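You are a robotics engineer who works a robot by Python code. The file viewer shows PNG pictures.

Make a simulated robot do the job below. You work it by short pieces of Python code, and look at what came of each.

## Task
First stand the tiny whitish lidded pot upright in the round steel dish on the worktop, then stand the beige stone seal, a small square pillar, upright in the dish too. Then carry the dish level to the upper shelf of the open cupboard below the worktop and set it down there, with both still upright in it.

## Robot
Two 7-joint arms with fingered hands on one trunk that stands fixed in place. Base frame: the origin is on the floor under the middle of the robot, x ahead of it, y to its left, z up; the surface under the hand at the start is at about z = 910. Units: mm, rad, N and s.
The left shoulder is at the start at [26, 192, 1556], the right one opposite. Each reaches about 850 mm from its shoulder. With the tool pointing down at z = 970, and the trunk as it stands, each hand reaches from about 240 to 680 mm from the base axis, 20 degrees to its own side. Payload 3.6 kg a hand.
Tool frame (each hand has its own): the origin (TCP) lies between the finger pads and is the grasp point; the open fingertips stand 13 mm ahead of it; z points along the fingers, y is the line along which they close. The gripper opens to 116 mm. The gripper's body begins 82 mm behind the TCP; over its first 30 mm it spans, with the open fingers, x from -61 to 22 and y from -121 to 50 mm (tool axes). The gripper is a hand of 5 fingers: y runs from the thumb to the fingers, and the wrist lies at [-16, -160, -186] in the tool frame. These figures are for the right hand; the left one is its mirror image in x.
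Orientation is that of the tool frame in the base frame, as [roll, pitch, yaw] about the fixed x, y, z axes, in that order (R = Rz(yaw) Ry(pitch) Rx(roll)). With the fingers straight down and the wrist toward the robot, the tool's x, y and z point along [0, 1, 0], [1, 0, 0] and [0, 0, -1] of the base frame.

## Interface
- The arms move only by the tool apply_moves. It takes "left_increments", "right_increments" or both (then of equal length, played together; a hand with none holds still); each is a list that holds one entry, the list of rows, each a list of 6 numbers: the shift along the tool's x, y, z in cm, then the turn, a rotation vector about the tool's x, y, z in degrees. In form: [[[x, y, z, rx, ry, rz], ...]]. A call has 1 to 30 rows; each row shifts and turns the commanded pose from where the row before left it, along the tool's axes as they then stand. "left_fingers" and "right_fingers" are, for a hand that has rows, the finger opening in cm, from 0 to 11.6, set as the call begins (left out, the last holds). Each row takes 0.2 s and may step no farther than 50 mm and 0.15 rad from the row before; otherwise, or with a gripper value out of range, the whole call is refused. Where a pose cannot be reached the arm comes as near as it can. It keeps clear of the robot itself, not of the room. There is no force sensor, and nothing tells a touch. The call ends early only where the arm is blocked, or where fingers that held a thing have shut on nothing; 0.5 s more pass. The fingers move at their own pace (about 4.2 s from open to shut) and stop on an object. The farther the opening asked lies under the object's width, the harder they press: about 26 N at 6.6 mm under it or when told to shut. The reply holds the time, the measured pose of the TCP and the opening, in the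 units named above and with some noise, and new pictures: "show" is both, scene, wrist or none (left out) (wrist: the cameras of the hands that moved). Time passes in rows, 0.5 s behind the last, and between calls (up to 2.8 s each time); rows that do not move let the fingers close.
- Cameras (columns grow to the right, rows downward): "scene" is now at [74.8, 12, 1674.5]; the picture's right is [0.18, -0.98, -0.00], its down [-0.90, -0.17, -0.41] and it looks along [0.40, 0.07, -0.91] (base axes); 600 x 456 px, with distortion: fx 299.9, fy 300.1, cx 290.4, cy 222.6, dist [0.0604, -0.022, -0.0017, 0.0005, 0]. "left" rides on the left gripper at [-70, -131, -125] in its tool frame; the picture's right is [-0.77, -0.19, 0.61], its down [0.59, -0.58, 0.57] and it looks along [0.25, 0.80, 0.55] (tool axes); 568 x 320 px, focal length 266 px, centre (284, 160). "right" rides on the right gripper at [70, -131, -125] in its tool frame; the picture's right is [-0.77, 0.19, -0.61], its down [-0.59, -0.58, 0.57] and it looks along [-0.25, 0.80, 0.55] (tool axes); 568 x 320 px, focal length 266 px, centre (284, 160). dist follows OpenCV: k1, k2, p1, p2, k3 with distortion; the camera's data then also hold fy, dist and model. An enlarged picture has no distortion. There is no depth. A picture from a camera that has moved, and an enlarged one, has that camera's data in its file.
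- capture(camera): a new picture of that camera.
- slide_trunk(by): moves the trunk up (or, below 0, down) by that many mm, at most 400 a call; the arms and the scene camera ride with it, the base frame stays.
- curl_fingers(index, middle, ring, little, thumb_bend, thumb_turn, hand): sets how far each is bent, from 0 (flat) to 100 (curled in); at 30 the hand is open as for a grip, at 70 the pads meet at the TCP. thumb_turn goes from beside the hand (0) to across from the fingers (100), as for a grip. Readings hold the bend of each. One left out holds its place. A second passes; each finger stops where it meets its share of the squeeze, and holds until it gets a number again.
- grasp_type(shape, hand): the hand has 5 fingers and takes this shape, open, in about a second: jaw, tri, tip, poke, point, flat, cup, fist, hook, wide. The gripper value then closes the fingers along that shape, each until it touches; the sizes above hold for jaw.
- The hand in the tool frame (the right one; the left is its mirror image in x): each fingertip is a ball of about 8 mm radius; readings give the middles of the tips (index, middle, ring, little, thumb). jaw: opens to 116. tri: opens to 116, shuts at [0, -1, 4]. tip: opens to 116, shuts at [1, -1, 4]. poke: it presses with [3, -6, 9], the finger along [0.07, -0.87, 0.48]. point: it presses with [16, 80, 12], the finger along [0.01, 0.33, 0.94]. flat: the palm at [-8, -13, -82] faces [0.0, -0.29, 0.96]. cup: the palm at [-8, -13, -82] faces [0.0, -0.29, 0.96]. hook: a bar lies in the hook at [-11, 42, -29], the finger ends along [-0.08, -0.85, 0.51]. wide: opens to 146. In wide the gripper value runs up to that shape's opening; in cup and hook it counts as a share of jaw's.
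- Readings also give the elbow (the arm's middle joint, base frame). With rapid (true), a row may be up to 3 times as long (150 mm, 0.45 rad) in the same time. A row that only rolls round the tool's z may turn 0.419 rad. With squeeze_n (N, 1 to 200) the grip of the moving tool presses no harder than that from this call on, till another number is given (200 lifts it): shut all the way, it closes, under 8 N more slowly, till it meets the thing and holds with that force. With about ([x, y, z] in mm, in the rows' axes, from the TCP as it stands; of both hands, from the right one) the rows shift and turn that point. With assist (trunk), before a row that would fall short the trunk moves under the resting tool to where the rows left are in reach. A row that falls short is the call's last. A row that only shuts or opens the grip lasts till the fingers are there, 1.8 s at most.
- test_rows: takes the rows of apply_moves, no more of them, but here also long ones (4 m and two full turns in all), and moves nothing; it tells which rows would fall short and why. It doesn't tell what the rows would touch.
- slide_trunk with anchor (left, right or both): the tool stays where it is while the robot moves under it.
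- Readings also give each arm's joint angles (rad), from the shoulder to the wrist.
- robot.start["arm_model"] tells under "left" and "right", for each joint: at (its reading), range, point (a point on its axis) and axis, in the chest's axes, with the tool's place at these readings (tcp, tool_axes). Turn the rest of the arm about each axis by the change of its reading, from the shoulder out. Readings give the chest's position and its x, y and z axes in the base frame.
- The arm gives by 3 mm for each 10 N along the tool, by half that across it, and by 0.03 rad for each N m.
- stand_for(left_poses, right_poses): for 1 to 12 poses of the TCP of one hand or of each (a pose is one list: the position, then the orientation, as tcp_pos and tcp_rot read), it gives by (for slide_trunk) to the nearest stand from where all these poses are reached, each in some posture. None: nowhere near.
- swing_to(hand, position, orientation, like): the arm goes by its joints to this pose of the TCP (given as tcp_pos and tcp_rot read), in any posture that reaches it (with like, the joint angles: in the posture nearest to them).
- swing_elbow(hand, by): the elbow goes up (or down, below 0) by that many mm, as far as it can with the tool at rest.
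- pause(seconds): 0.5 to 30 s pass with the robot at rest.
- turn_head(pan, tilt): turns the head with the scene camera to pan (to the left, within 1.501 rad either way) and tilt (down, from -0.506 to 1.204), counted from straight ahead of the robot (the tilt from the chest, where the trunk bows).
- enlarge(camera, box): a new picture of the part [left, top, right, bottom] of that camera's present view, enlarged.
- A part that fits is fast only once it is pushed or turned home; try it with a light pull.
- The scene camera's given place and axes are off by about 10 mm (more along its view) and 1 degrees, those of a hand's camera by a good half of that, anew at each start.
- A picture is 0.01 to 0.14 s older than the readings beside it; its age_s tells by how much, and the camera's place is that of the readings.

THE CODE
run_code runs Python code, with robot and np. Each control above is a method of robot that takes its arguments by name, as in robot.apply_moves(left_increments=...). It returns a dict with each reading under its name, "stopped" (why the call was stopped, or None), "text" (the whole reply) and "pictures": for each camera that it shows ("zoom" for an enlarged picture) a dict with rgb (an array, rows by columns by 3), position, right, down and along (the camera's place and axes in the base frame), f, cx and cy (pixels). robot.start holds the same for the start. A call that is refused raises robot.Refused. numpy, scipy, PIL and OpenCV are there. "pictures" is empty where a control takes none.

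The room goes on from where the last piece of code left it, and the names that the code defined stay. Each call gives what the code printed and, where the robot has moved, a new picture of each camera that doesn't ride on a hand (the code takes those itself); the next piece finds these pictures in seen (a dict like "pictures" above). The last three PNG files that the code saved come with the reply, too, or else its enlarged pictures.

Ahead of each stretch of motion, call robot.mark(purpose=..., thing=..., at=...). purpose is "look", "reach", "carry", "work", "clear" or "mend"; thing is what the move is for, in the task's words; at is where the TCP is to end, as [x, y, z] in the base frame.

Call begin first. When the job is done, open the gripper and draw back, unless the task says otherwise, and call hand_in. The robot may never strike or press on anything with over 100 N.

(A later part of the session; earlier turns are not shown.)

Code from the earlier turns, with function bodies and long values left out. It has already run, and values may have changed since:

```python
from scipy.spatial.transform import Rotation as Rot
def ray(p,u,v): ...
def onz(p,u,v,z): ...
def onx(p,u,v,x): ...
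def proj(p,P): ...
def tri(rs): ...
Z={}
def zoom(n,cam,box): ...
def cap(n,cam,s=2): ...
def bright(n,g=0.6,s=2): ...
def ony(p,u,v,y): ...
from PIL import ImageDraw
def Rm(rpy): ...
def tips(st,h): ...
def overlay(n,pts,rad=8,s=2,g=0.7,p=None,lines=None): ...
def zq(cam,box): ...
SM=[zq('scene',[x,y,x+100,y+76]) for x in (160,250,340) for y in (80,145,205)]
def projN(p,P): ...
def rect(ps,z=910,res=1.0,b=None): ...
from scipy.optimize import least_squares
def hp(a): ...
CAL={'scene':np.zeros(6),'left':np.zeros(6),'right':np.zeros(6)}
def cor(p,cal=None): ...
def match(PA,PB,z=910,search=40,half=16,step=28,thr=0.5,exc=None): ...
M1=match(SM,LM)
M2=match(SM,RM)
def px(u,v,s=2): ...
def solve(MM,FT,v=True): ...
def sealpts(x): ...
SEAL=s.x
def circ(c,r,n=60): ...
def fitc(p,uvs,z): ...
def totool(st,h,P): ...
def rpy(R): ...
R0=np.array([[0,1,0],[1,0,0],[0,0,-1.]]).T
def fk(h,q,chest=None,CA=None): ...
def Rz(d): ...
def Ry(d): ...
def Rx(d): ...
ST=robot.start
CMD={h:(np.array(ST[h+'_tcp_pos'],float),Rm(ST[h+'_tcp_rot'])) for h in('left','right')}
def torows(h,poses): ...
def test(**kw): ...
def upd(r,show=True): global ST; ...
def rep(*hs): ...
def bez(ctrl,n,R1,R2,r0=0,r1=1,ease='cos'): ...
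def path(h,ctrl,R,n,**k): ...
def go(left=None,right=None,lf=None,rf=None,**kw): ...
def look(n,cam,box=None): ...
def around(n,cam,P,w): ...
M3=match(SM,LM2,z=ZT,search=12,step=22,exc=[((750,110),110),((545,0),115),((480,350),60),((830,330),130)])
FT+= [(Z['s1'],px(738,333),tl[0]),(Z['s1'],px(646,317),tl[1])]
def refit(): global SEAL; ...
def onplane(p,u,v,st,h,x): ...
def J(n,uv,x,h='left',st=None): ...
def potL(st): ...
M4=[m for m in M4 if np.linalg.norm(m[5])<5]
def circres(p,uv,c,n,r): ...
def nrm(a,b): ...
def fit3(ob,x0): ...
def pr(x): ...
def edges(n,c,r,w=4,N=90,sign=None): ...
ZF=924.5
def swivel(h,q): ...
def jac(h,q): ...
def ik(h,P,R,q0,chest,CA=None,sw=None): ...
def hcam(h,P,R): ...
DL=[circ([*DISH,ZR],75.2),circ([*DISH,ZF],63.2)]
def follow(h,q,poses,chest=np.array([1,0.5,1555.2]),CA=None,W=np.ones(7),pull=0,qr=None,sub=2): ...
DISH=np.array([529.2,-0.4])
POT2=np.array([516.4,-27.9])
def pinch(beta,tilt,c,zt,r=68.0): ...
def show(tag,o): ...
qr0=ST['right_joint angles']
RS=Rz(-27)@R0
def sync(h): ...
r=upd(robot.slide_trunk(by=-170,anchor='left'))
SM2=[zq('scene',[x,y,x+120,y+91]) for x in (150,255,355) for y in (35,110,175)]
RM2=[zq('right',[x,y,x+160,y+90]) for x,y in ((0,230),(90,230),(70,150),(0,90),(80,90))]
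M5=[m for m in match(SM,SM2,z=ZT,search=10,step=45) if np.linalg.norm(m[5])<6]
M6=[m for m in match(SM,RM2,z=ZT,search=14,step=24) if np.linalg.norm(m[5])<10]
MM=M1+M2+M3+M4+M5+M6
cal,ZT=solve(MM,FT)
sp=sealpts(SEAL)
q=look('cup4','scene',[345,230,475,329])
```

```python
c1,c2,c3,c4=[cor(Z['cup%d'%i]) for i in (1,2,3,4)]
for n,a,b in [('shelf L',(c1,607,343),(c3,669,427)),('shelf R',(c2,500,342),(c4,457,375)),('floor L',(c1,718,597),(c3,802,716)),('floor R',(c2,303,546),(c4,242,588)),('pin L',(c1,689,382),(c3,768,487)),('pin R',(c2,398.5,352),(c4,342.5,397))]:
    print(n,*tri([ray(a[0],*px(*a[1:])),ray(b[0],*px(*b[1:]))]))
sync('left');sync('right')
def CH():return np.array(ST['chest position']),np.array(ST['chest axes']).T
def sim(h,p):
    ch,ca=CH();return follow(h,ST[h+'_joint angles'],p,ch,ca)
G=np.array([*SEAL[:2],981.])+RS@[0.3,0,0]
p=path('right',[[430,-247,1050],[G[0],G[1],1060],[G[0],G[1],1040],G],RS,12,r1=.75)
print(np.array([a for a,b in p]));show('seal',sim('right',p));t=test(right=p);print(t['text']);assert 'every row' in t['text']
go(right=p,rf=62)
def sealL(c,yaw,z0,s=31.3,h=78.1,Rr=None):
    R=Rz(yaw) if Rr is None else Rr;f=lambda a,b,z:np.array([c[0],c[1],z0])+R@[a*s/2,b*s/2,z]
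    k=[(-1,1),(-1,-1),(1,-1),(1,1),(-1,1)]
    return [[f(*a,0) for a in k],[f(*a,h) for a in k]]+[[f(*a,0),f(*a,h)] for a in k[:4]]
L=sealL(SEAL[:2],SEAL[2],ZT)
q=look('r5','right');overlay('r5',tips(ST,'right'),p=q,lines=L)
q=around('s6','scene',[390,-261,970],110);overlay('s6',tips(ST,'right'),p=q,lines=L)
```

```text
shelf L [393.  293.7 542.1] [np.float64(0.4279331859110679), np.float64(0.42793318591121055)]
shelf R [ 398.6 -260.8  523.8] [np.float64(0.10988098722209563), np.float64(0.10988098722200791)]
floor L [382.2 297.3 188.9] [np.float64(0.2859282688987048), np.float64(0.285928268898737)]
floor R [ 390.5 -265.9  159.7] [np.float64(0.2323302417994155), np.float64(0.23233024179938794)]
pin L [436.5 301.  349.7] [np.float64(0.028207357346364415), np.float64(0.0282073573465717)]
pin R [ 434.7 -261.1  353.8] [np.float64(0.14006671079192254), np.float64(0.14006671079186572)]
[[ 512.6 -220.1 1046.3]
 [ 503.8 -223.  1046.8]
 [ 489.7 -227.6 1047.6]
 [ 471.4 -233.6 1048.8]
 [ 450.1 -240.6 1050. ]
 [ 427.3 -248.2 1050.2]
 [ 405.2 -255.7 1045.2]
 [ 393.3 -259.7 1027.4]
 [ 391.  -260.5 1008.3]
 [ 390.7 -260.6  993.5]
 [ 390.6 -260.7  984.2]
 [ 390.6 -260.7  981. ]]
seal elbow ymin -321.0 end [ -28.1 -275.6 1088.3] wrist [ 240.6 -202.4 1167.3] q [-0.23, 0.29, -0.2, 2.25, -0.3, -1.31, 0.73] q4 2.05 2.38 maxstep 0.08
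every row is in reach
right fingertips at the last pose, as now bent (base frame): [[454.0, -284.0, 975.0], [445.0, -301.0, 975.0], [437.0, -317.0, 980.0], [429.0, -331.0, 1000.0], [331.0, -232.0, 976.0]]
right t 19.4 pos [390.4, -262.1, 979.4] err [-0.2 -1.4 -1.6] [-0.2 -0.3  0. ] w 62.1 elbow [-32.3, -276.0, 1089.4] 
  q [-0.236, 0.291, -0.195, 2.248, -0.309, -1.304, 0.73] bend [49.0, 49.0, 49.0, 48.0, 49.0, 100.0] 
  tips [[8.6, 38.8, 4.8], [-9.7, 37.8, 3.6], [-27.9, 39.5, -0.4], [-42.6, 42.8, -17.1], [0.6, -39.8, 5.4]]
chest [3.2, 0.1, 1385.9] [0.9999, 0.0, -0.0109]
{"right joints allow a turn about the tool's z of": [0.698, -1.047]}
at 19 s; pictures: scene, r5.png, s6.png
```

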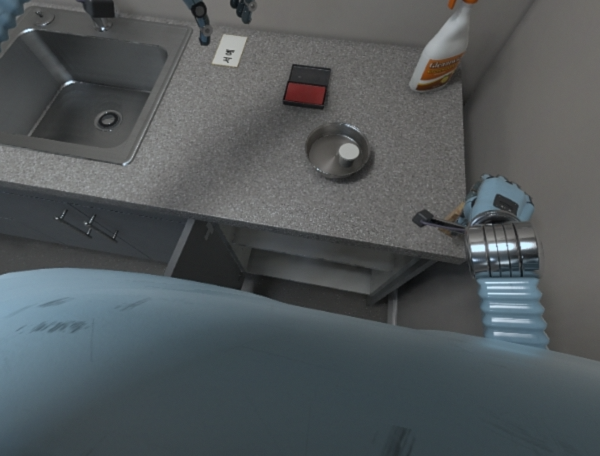

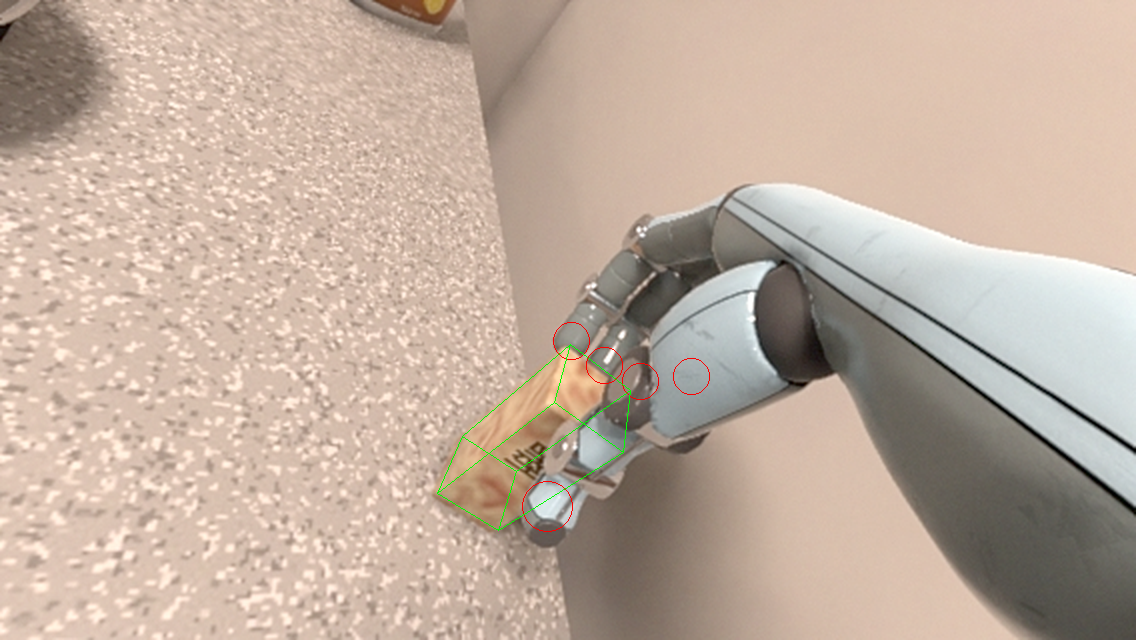

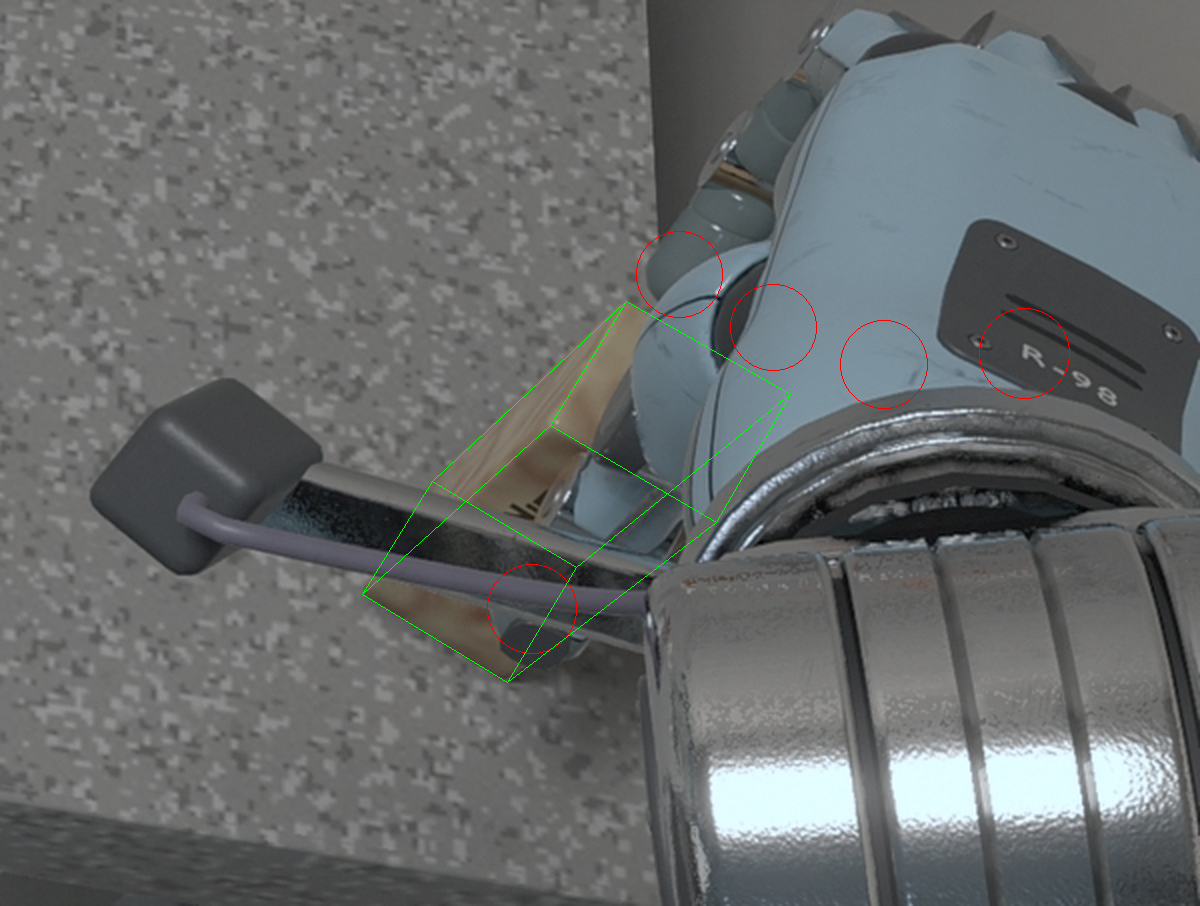

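```python
P=CMD['right'][0]+[0.2,1.3,2]
go(right=path('right',[P],None,2)+[(P,RS)]*5,rf=22,squeeze_n=15)
q=look('r6','right',[170,140,390,290]);overlay('r6',tips(ST,'right'),p=q,lines=L)
q=around('s7','scene',[390,-261,970],90);overlay('s7',tips(ST,'right'),p=q,lines=L)
q=look('l7','left');overlay('l7',tips(ST,'right'),p=q,lines=L)
```

```text
right t 21.1 pos [391.2, -262.0, 982.3] err [ 0.4 -2.6 -0.7] [-0.3 -0.4  0. ] w 29.4 elbow [-26.0, -277.0, 1088.2] 
  q [-0.232, 0.29, -0.195, 2.255, -0.309, -1.311, 0.726] bend [59.0, 59.0, 64.0, 64.0, 60.0, 100.0] 
  tips [[9.8, 22.2, 4.8], [-10.2, 23.6, 5.1], [-27.4, 16.4, -0.1], [-43.7, 18.7, -17.8], [-0.4, -21.6, 4.2]]
chest [3.3, 0.2, 1385.9] [0.9999, 0.0, -0.0109]
{"right joints allow a turn about the tool's z of": [0.698, -1.047]}
at 21 s; pictures: scene, r6.png, s7.png, l7.png
```

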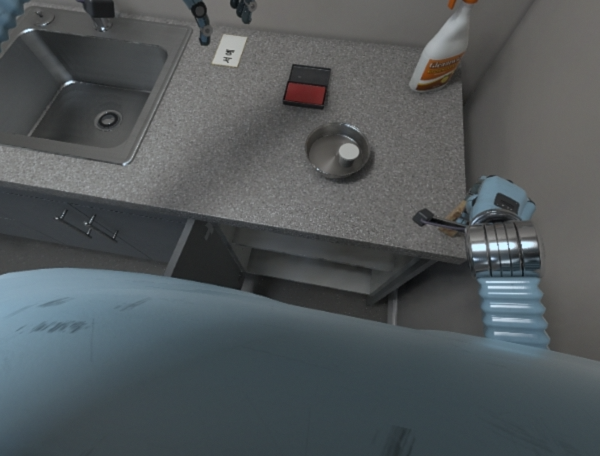

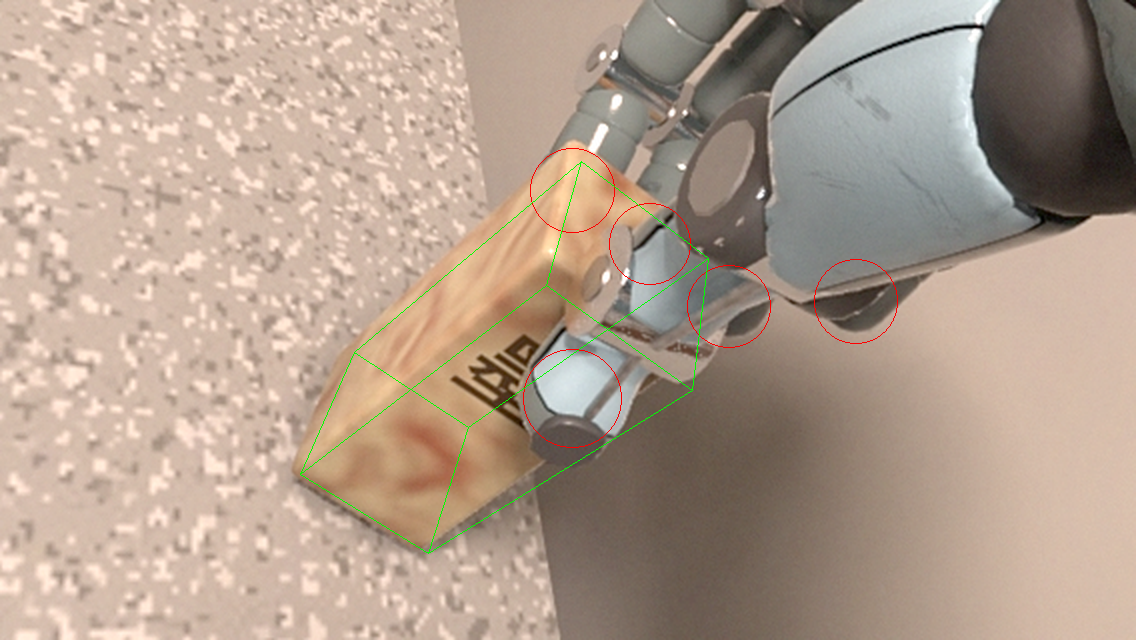

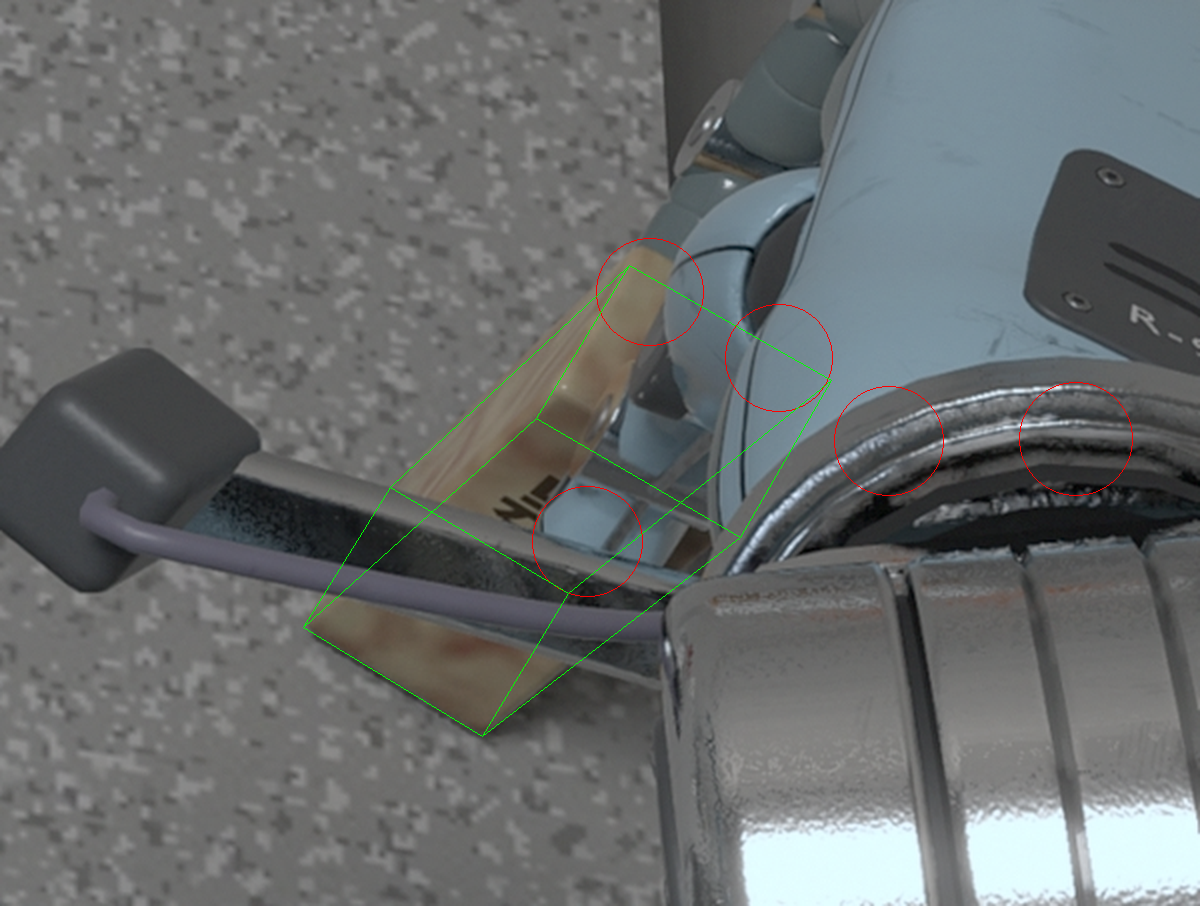

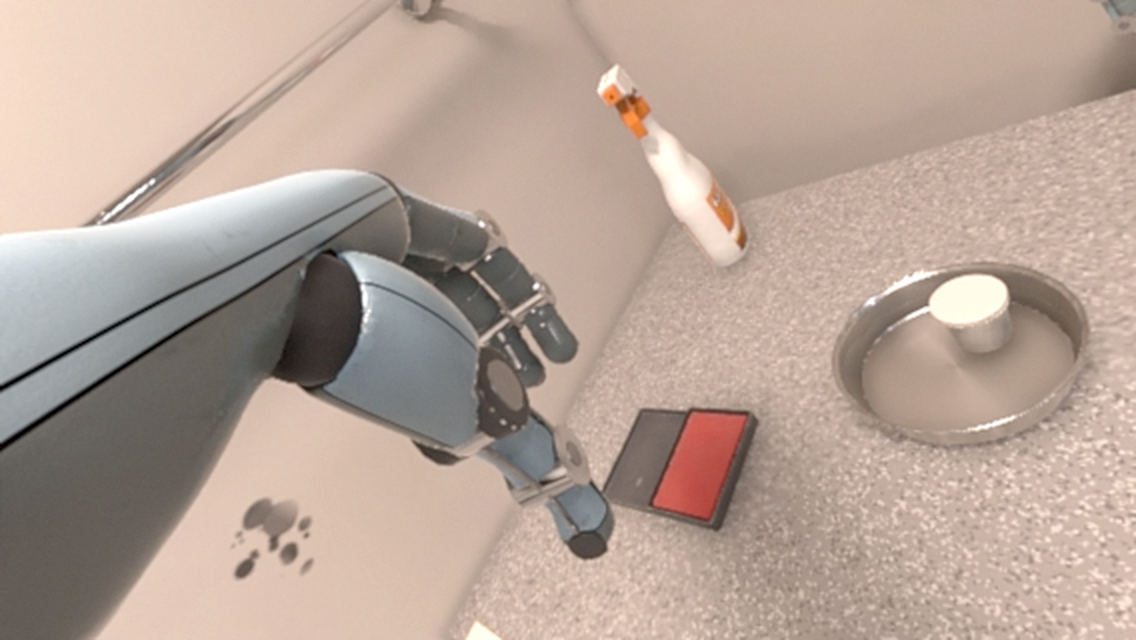

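```python
ST_=DISH+15*np.array([np.cos(np.radians(63)),np.sin(np.radians(63))]);print(ST_)
R63=Rz(63)@R0;P0=CMD['right'][0];T=np.r_[ST_,1046]
p=path('right',[P0+[0,0,100],[470,-130,1075],T+[-15,-30,20],T],R63,20,r0=.08)
print(np.array([a for a,b in p])[[2,4,6,10,14]]);show('carry',sim('right',p));t=test(right=p);print(t['text']);assert 'every row' in t['text']
robot.mark(purpose='carry',thing='beige stone seal',at=[float(ST_[0]),float(ST_[1]),995])
go(right=p)
def tool(h,st=None):st=st or ST;return np.array(st[h+'_tcp_pos']),Rm(st[h+'_tcp_rot'])
P,R=tool('right');L=sealL(P[:2],63,P[2]-70)
q=look('r7','right',[170,150,390,300]);overlay('r7',[],p=q)
q=around('s8','scene',P-[0,0,30],80);overlay('s8',[],p=q)
q=around('l8','left',P-[0,0,30],190);overlay('l8',[],p=q)
```

```text
[536.  13.]
[[ 392.  -257.3 1002. ]
 [ 400.2 -243.7 1029.9]
 [ 419.2 -210.9 1052.8]
 [ 470.4 -117.8 1067.5]
 [ 514.4  -31.6 1060. ]]
carry elbow ymin -324.0 end [ 237.  -284.8 1169.1] wrist [ 477.7 -137.  1232.3] q [0.63, 0.42, -0.46, 1.53, 1.06, -1.13, -0.52] q4 1.53 2.38 maxstep 0.11
every row is in reach
right fingertips at the last pose, as now bent (base frame): [[539.0, 36.0, 1040.0], [556.0, 28.0, 1040.0], [568.0, 14.0, 1045.0], [584.0, 8.0, 1062.0], [526.0, -8.0, 1041.0]]
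right t 25.6 pos [536.1, 9.7, 1047.4] err [ 0.1 -3.3  1.4] [-0.2  0.  -0.3] w 21.0 elbow [235.4, -286.0, 1170.0] 
  q [0.625, 0.421, -0.45, 1.545, 1.054, -1.138, -0.508] bend [62.0, 63.0, 62.0, 63.0, 63.0, 100.0] 
  tips [[9.1, 18.9, 5.7], [-9.4, 18.2, 5.5], [-26.1, 18.5, 0.0], [-43.4, 21.9, -17.2], [-0.1, -20.3, 6.1]]
chest [3.3, 0.2, 1385.9] [0.9999, 0.0, -0.011]
{"right joints allow a turn about the tool's z of": [1.745, -0.873]}
at 26 s; pictures: scene, r7.png, s8.png, l8.png
```

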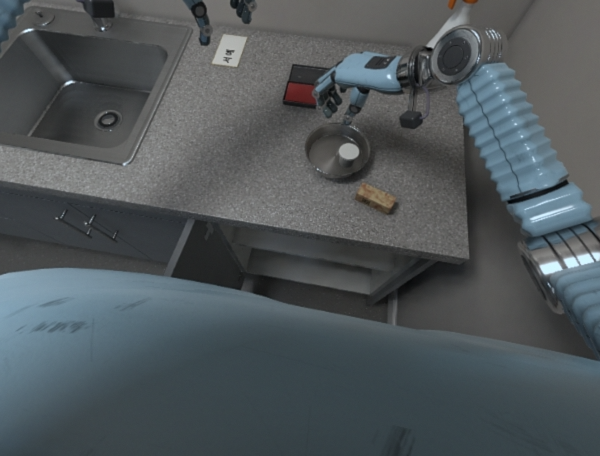

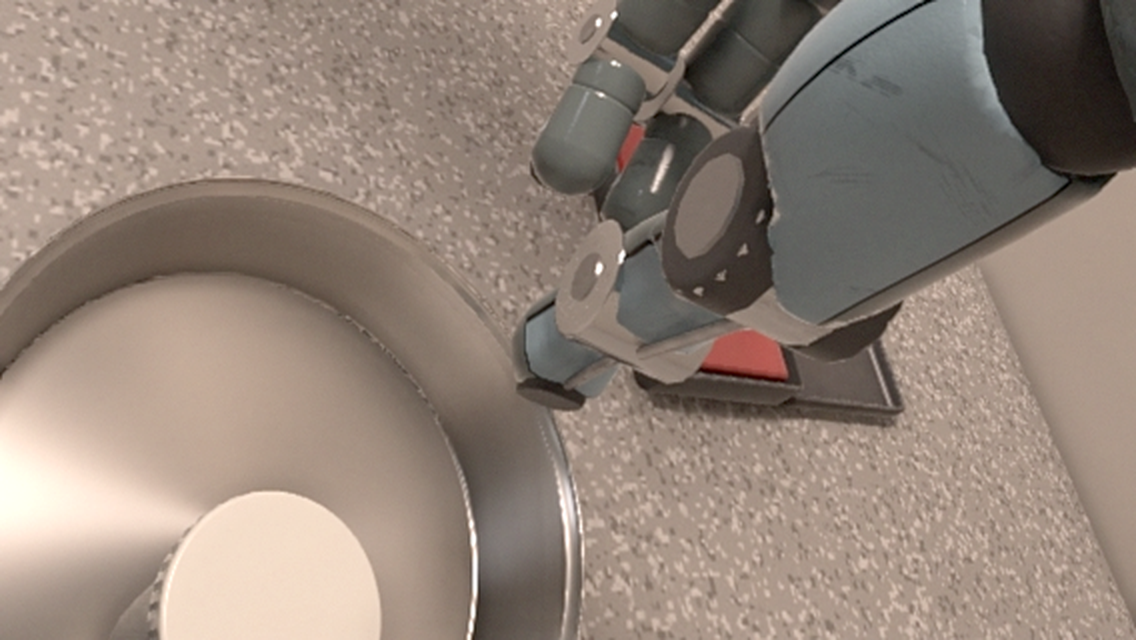

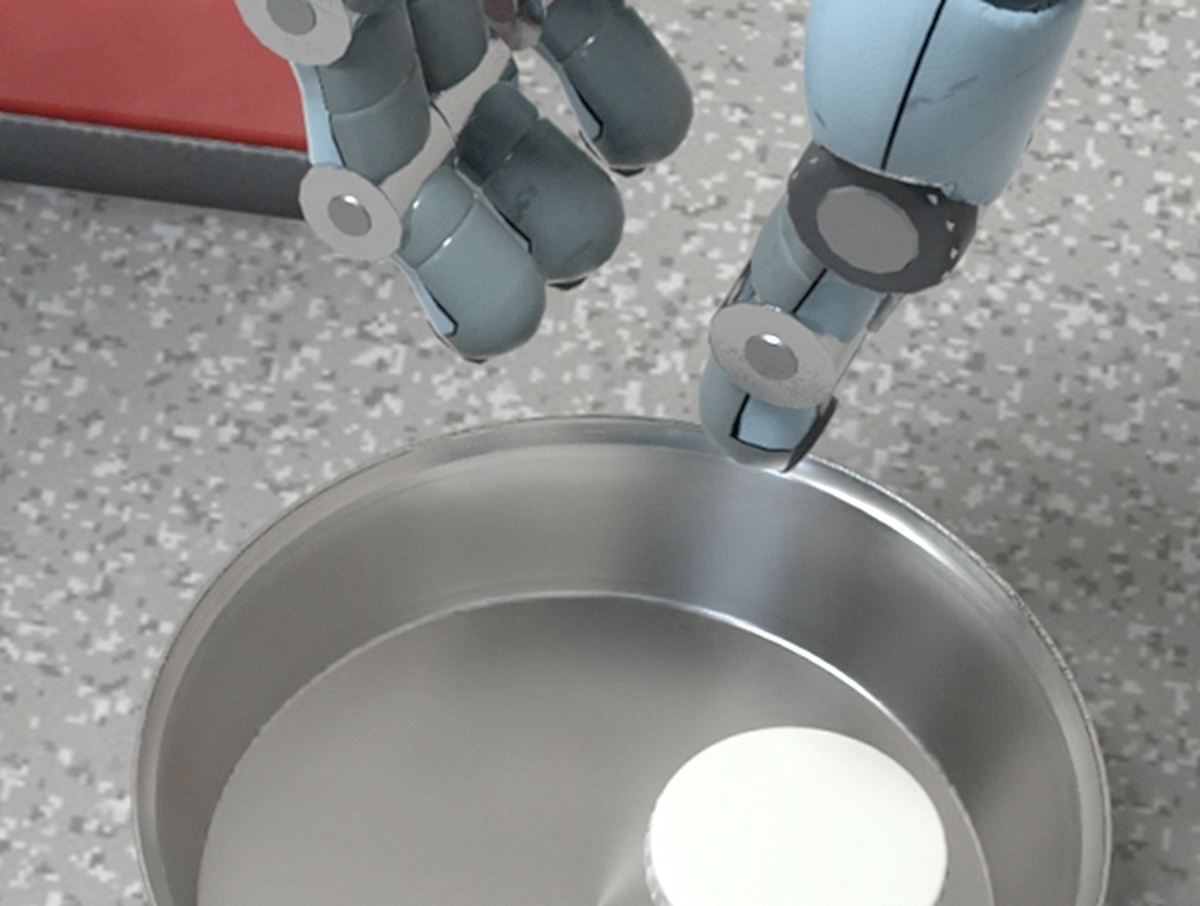

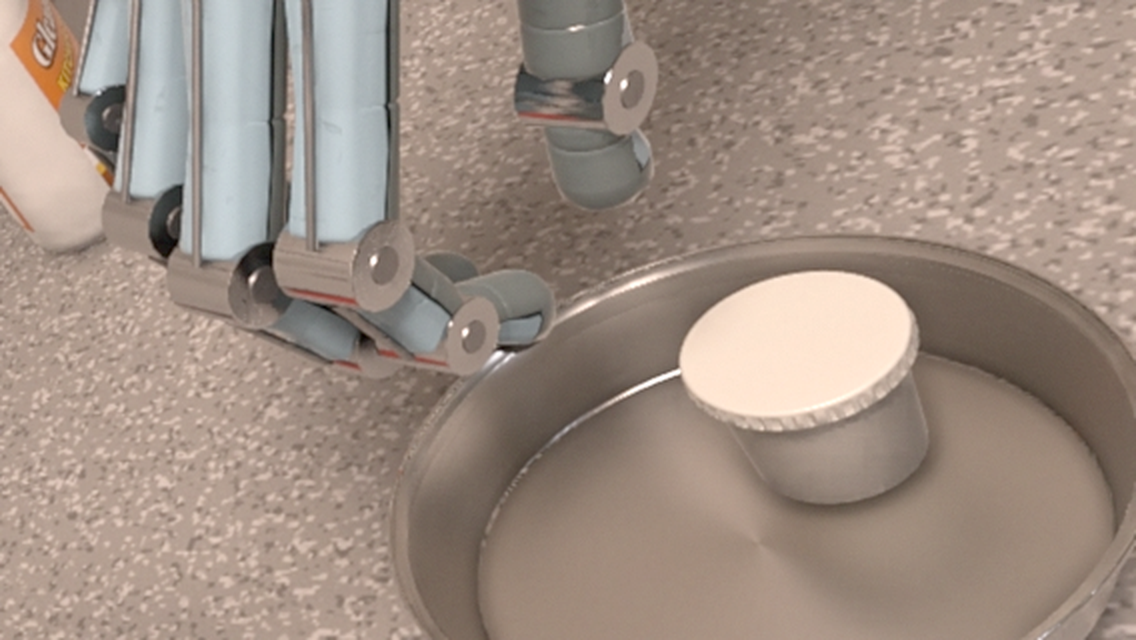

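```python
q=look('s9','scene',[341,172,411,225]);overlay('s9',[],p=q)
q=look('r9','right');overlay('r9',[],p=q,lines=DL)
q=look('l9','left',[400,20,568,230]);overlay('l9',[],p=q,lines=DL)
for n,ua,ub in [('iDIP',(349,215),(474,334)),('iPIP',(292,10),(381,264)),('tIP',(770,358),(630,88))]:
    P,e=tri([ray(cor(Z['s8']),*px(*ua)),ray(cor(Z['l8']),*px(*ub))]);print('R',n,totool(ST,'right',P),np.round(e,1))
for n,ua,ub in [('iDIP',(349,215),(591,28)),('tIP',(770,358),(587,276)),('tMCP',(867,229),(709,207))]:
    P,e=tri([ray(cor(Z['s8']),*px(*ua)),ray(cor(Z['r7']),*px(*ub))]);print('R',n,totool(ST,'right',P),np.round(e,1))
```

```text
R iDIP [ 21.5  34.7 -12.3] [0.4 0.4]
R iPIP [ 23.9  44.5 -43.3] [0.2 0.2]
R tIP [ 12.8 -25.7 -17.4] [0.3 0.3]
R iDIP [19.1 36.1 -9.5] [0.3 0.3]
R tIP [ 10.3 -24.7 -14.4] [0.4 0.4]
R tMCP [ 14.2 -35.4 -46.5] [0.5 0.5]
at 26 s; pictures: s9.png, r9.png, l9.png
```

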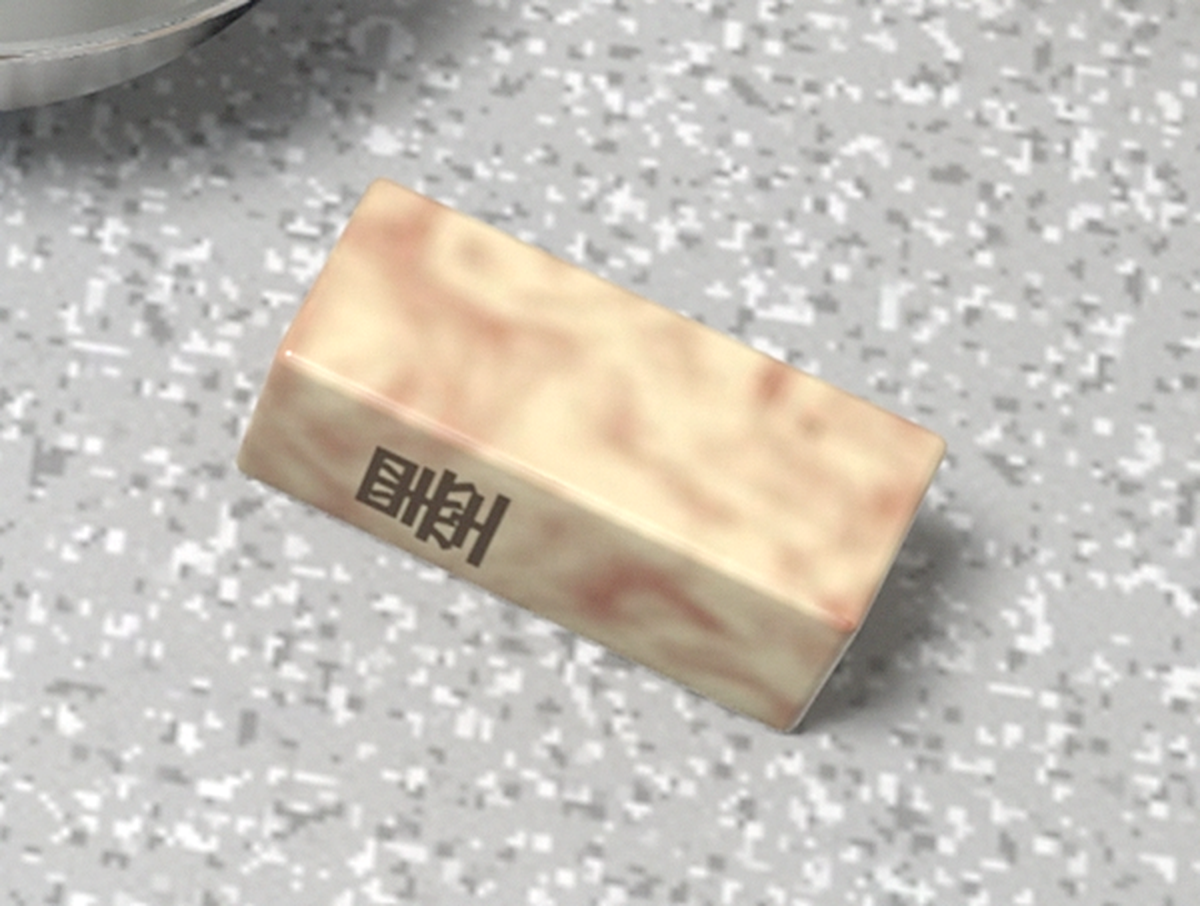

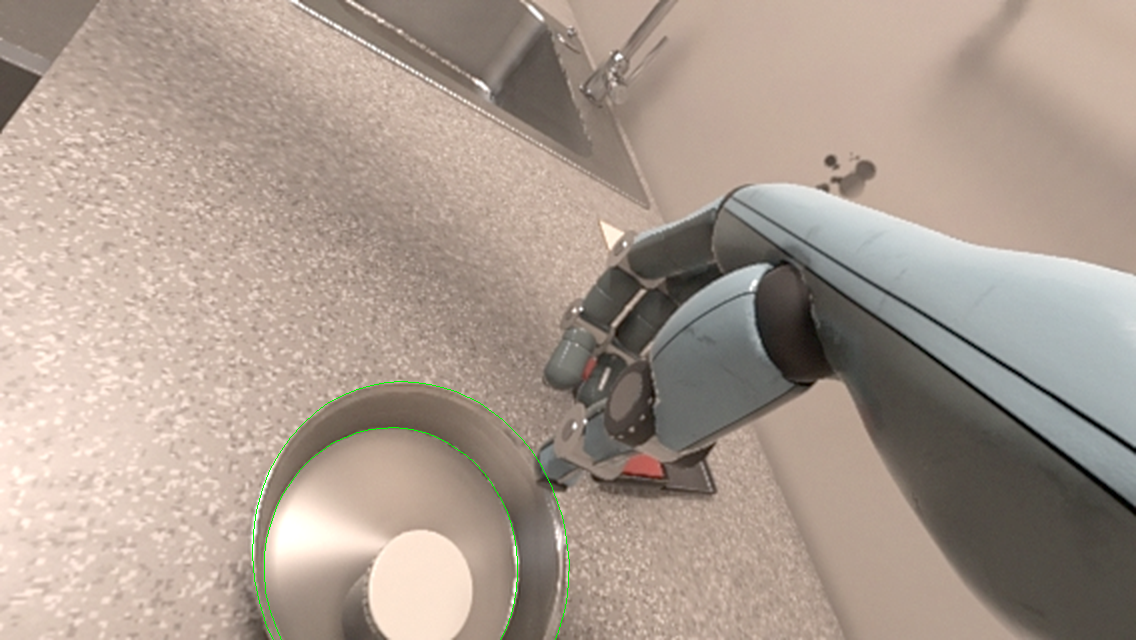

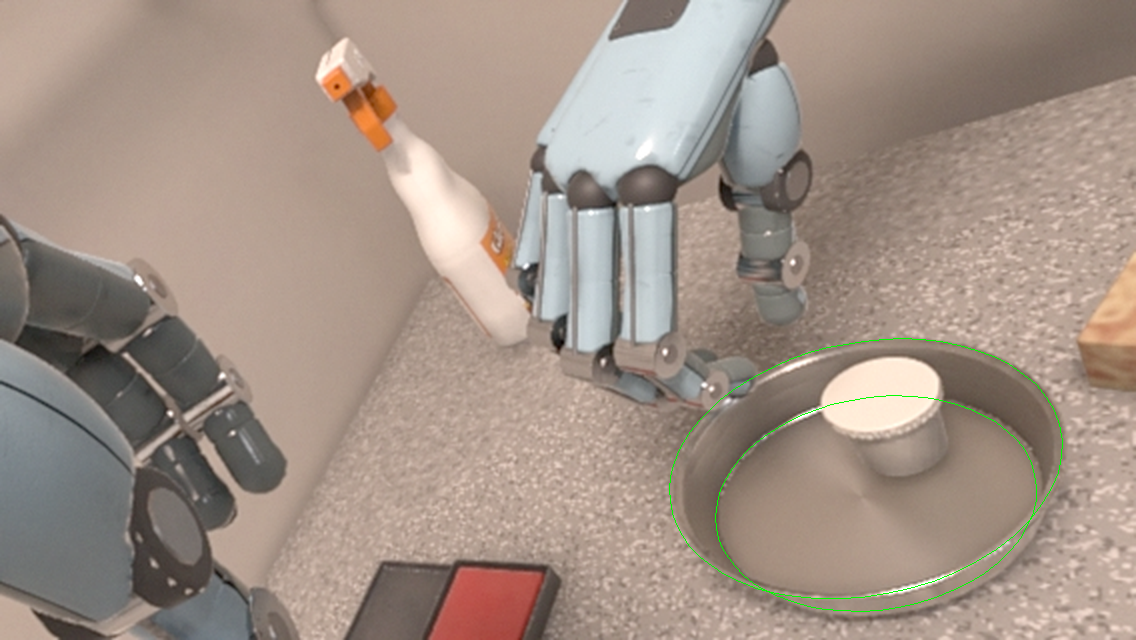

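```python
def lyR(az):
    a=np.array([np.cos(np.radians(az)),np.sin(np.radians(az)),0]);f=np.array([a[1],-a[0],0]);return np.stack([f,np.cross(a,f),a],1)
q=cor(Z['s9'])
def lypts(x):
    a=np.array([np.cos(np.radians(x[2])),np.sin(np.radians(x[2])),0]);f=np.array([a[1],-a[0],0]);c=np.array([x[0],x[1],ZT])
    g=lambda i,j,k:c+a*i*x[3]/2+f*j*x[4]/2+np.array([0,0,k*x[4]])
    return [g(1,-1,0),g(1,-1,1),g(1,1,1),g(-1,1,1),g(-1,-1,1),g(-1,-1,0)]
ob=[(232,468),(284,352),(378,174),(950,440),(853,631),(789,734)]
s=least_squares(lambda x:np.concatenate([proj(q,P)-px(*o) for P,o in zip(lypts(x),ob)]),[440,-85,75,78,31]);LY=s.x;print(LY,s.fun)
P,R=tool('right')
q=around('s10','scene',P+R@[0,-50,-80],170);overlay('s10',[],p=q)
def hand(w,wr=None):
    wr=w if wr is None else wr
    S=[]
    def seg(a,b,r1,r2,n=4):
        for t in np.linspace(0,1,n):S.append([*(np.array(a)*(1-t)+np.array(b)*t),r1*(1-t)+r2*t])
    ws=[0,21,42,73,116]
    for x,dz,dd,dp,ww,mcp in ((9,0,0,0,w,(10,24,-82)),(-10,0,4,11,w,(-10,28,-80)),(-28,-5,4,9,wr,(-30,24,-82)),(-44,-22,4,0,wr,(-49,12,-86))):
        tip=(x,ww/2+8+(3 if x<-40 else 0),5+dz)
        dip=(x,np.interp(ww,ws,[27,35,42,55,65])+dd,np.interp(ww,ws,[-8,-11,-13,-16,-19])+dz*.9)
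        pip=(x+(1 if x>0 else -2 if x<-40 else 0),np.interp(ww,ws,[38,44.5,49,55,57])+dp,np.interp(ww,ws,[-41,-43,-45,-48,-51])+dz*.55)
        seg(tip,dip,8,8.5);seg(dip,pip,8.5,9.5);seg(pip,mcp,10,11)
        for j,r,hl in((dip,8.5,4),(pip,9.5,5)):
            for e in(-hl,hl):S.append([j[0]+e,j[1],j[2],r])
    tip=(0,-w/2-10,4);ip=(0,np.interp(w,ws,[-17,-25,-31,-42,-70]),-17);mc=(-1,np.interp(w,ws,[-33,-35,-36,-38,-59]),-49)
    seg(tip,ip,9,9.5);seg(ip,mc,10,13);seg(mc,(0,-38,-95),15,21)
    for e in(-5,5):S.append([e,ip[1],ip[2],10]);S.append([e,mc[1],mc[2],14])
    for x in (6,-18,-43):seg((x,15,-90),(x,-72,-115),17,19,6)
    seg((-16,-105,-136),(-16,-160,-186),42,48,3);seg((25,-118,-140),(72,-137,-130),8,17,4)
    return np.array(S)
def world(S,P,R):return np.c_[P+S[:,:3]@R.T,S[:,3]]
def drawhand(n,w,st=None):
    p=cor(Z[n]);im=overlay(n,[],p=p);d=ImageDraw.Draw(im)
    for s in world(hand(w),*tool('right',st)):
        dep=(s[:3]-p['position'])@p['along']
        if dep<60:continue
        u=(proj(p,s[:3])+.5)*2;r=s[3]*p['f']/dep*2;d.ellipse([u[0]-r,u[1]-r,u[0]+r,u[1]+r],outline=(255,0,0))
    im.save(n+'.png')
drawhand('s10',21);drawhand('l9',21)
```

```text
[ 426.7 -100.2   70.2   79.    30.7] [ 1.6 -0.2 -2.6  0.5  0.9  0.2 -0.   0.4  1.3 -1.2 -1.1  0.3]
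at 26 s; pictures: s10.png, l9.png
```

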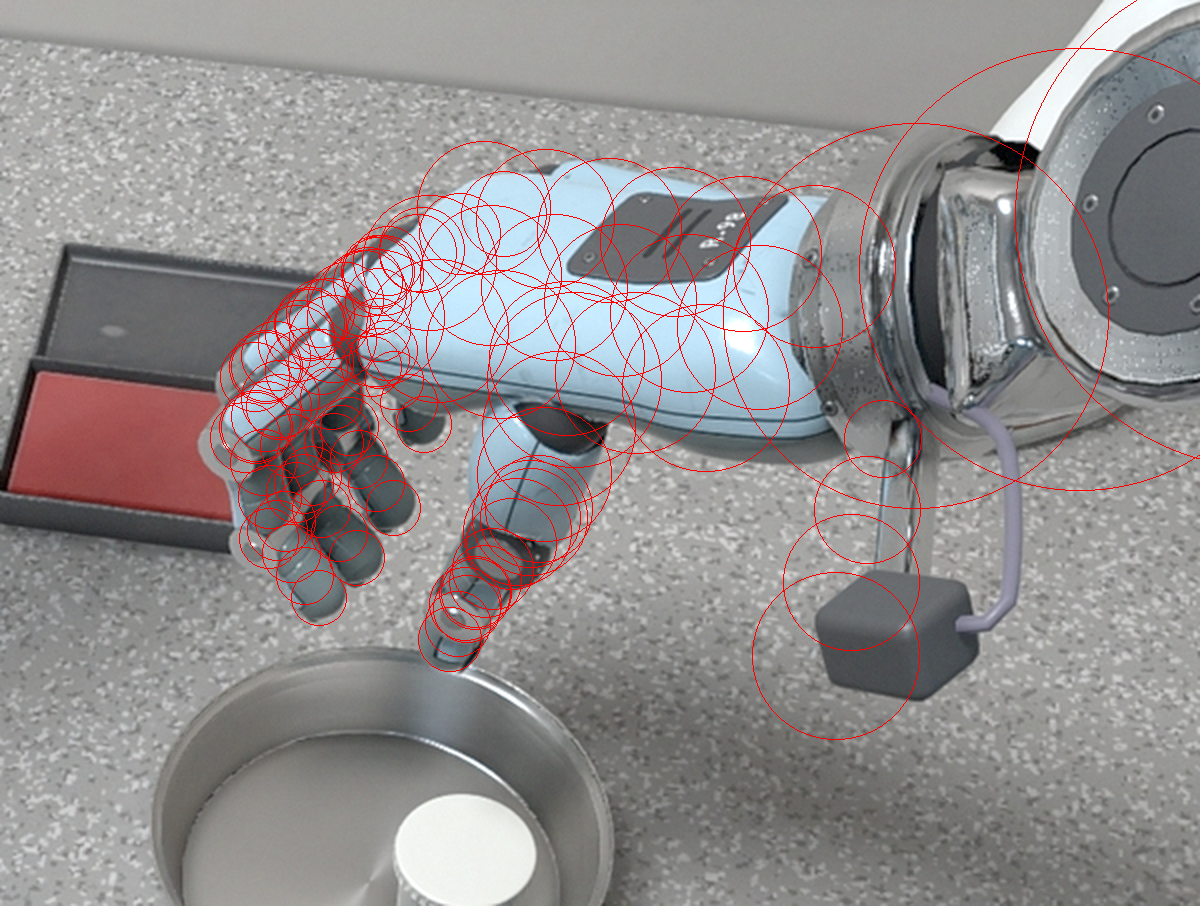

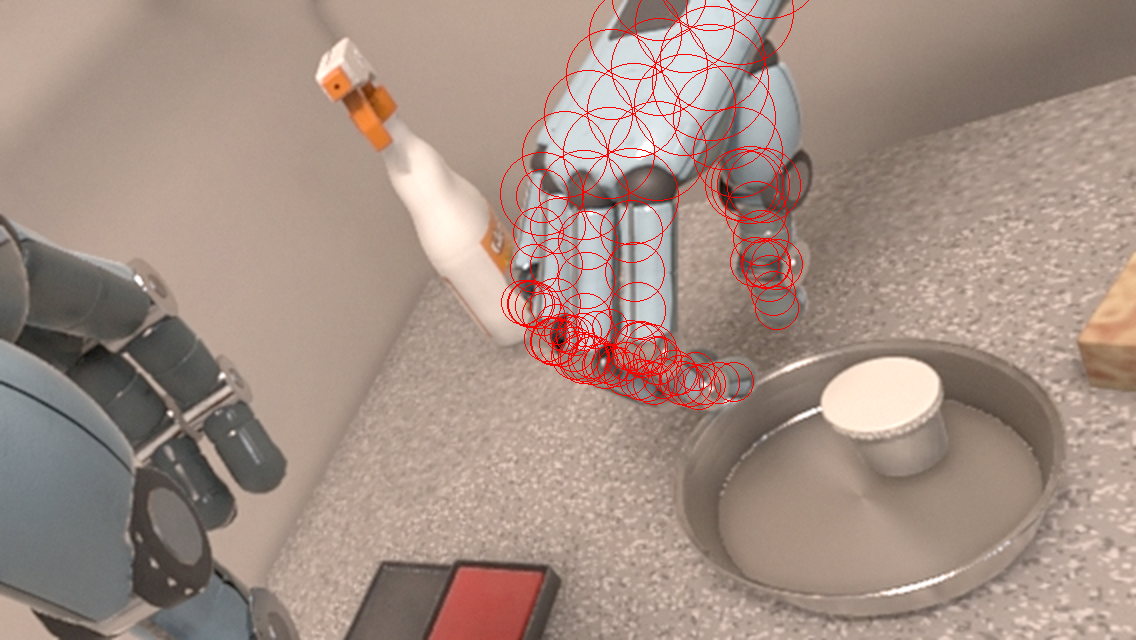

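```python
def dseg(p,a,b):
    a=np.array(a,float);b=np.array(b,float);t=np.clip((p-a)@(b-a)/((b-a)@(b-a)),0,1);return np.linalg.norm(p-a-t[:,None]*(b-a),axis=1)
def clr_dish(S,c=None,dz=0):
    c=DISH if c is None else c
    p=np.c_[np.hypot(*(S[:,:2]-c).T),S[:,2]-dz]
    d=np.minimum.reduce([dseg(p,(0,923.5),(64,923.5)),dseg(p,(64,923.5),(72,949)),dseg(p,(72,949),(74.5,952.5))])-1
    return (d-S[:,3]).min()
def clr_cyl(S,c,r,z0,z1):
    a=np.hypot(*(S[:,:2]-c).T)-r;b=np.maximum(S[:,2]-z1,z0-S[:,2])
    return (np.hypot(np.maximum(a,0),np.maximum(b,0))+np.minimum(np.maximum(a,b),0)-S[:,3]).min()
def clr_box(S,c,R,hs):
    q=np.abs((S[:,:3]-c)@R)-hs
    return (np.linalg.norm(np.maximum(q,0),axis=1)+np.minimum(q.max(1),0)-S[:,3]).min()
def clr(S):return np.array([clr_dish(S),clr_cyl(S,POT2,22.3,ZF,ZF+39),(S[:,2]-S[:,3]).min()-ZT])
def Rh(yaw,rho,tilt=0):return Rz(yaw)@Ry(tilt)@Rx(rho)@R0
print(Rh(0,30)@[0,0,-100])
ax=np.array([np.cos(np.radians(LY[2])),np.sin(np.radians(LY[2])),0]);yw=LY[2]-90
for rho in (-30,-35,-40,-45):
    R=Rh(yw,rho);dz=-(R@[9,0,5])[2]
    for s_ in (0,8,16):
        G=np.r_[LY[:2],ZT+10.5+dz]+ax*s_
        print(rho,s_,G,'pick',clr(world(hand(48),G,R)),'tip h',(G+np.array([[9,0,5],[-10,0,4],[-28,0,0],[0,0,4]])@R.T)[:,2]-ZT,end=' ')
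        for y2 in (30,45,63):
            T=np.r_[ST_,ZF+39+s_];print(y2,clr(world(hand(46),T,Rh(y2,rho+90)))[:2],end=' ')
        print()
```

```text
[  0.  -50.   86.6]
-30 0 [ 426.7 -100.2  931.5] pick [11.6 31.5  2.5] tip h [10.5 20.9 33.3 15.9] 30 [-7.8 -7.3] 45 [ -8.8 -10.4] 63 [ -9. -11.] 
-30 8 [429.4 -92.7 931.5] pick [ 5.2 23.6  2.5] tip h [10.5 20.9 33.3 15.9] 30 [-8.6  0.3] 45 [-8.7 -3. ] 63 [-6.8 -3. ] 
-30 16 [432.2 -85.1 931.5] pick [ 1.  15.8  2.5] tip h [10.5 20.9 33.3 15.9] 30 [-7.4  6.7] 45 [-5.1  5. ] 63 [-6.5  5. ] 
-35 0 [ 426.7 -100.2  932. ] pick [ 7.9 28.7  2.5] tip h [10.5 22.2 35.8 16.5] 30 [-8.8 -7. ] 45 [ -7.7 -10.6] 63 [ -9.  -11.3] 
-35 8 [429.4 -92.7 932. ] pick [ 1.4 21.   2.5] tip h [10.5 22.2 35.8 16.5] 30 [-7.5 -0. ] 45 [-7.9 -3.3] 63 [-8.  -3.3] 
-35 16 [432.2 -85.1 932. ] pick [-2.3 13.2  2.5] tip h [10.5 22.2 35.8 16.5] 30 [-2.6  6.3] 45 [-2.   4.7] 63 [-2.5  4.7] 
-40 0 [ 426.7 -100.2  932.3] pick [ 4.6 24.1  2.5] tip h [10.5 23.5 38.1 17.1] 30 [-7.9 -6.8] 45 [ -8.1 -10.7] 63 [ -8.9 -11.6] 
-40 8 [429.4 -92.7 932.3] pick [-2.4 17.4  2.5] tip h [10.5 23.5 38.1 17.1] 30 [-5.1 -0.4] 45 [-5.8 -3.6] 63 [-5.9 -3.6] 
-40 16 [432.2 -85.1 932.3] pick [-5.1 10.3  2.5] tip h [10.5 23.5 38.1 17.1] 30 [2.4 6. ] 45 [1.8 4.4] 63 [-0.4  4.4] 
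-45 0 [ 426.7 -100.2  932.6] pick [ 1.8 19.3  2.5] tip h [10.5 24.6 40.2 17.6] 30 [-6.1 -6.5] 45 [ -8.9 -10.9] 63 [ -8.7 -11.8] 
-45 8 [429.4 -92.7 932.6] pick [-5.9 13.4  2.5] tip h [10.5 24.6 40.2 17.6] 30 [-0.6 -0.7] 45 [-1.7 -3.8] 63 [-4.2 -3.8] 
-45 16 [432.2 -85.1 932.6] pick [-6.5  6.7  2.5] tip h [10.5 24.6 40.2 17.6] 30 [6.5 5.7] 45 [4.4 4.2] 63 [3.  4.2]
at 26 s; pictures: none, as the robot has not moved
```

```python
OFFR=np.array([0,2.5,0.3])
sg=3;Rp=Rh(yw,-30);G=np.r_[LY[:2],932.3]+ax*sg
P0=CMD['right'][0]
pa=path('right',[[470,-60,1050],G+OFFR+[0,0,110],G+OFFR+[0,0,70],G+OFFR],Rp,24,r1=.8)
o=sim('right',pa);show('pick',o);print(test(right=pa)['text'])
print(np.array([clr(world(hand(max(52,116-5.4*i)),P-OFFR,R)) for i,(P,R) in enumerate(pa)]).min(0),np.abs(np.array(torows('right',pa))).max(0))
fw=np.array([ax[1],-ax[0],0])
def standup(th,G,Rp,lift):
    E=np.r_[LY[:2],ZT]-ax*39.2;Q=Rot.from_rotvec(fw*np.radians(th)).as_matrix()
    return E+Q@(G-E)+[0,0,lift],Q@Rp
pb=[standup(t,G,Rp,4) for t in np.linspace(0,90,19)]
o2=follow('right',o[-1][0],pb,*CH());show('stand',o2);print(pb[-1][0],clr(world(hand(30,0),*pb[-1])))
Gv=np.r_[pb[-1][0][:2],ZT+55];pc=bez([pb[-1][0],Gv],14,pb[-1][1],Rh(yw,0))
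o3=follow('right',o2[-1][0],pc,*CH());show('roll back',o3)
print(test(right=pa[3::4]+pb[::3]+pc[3::5])['text'])
```

```text
pick elbow ymin -293.0 end [ 131.1 -198.3 1090.5] wrist [ 303.8   33.7 1102.1] q [0.29, 0.11, -0.86, 1.62, -0.68, -1.78, 0.89] q4 1.54 2.08 maxstep 0.15
every row is in reach
right fingertips at the last pose, as now bent (base frame): [[448.0, -98.0, 923.0], [441.0, -112.0, 932.0], [438.0, -125.0, 945.0], [439.0, -132.0, 968.0], [408.0, -93.0, 926.0]]
[ 9.4 28.3  3.3] [0.5 1.3 1.4 1.8 2.  6.6]
stand elbow ymin -349.0 end [ -62.  -349.1 1127.4] wrist [ 198.7 -261.3 1037.5] q [-0.34, 0.57, -0.35, 1.89, 0.03, -0.13, 1.54] q4 1.64 2.14 maxstep 0.13
[ 406.7 -156.   958.4] [100.4 123.    8.6]
roll back elbow ymin -353.0 end [  45.6 -313.8 1097.9] wrist [ 250.5 -117.1 1153.5] q [0.01, 0.45, -0.64, 2.16, -0.37, -1.47, 1.07] q4 1.89 2.19 maxstep 0.16
every row is in reach
right fingertips at the last pose, as now bent (base frame): [[428.0, -156.0, 961.0], [421.0, -172.0, 961.0], [415.0, -190.0, 966.0], [413.0, -207.0, 983.0], [388.0, -151.0, 960.0]]
at 26 s; pictures: scene
```

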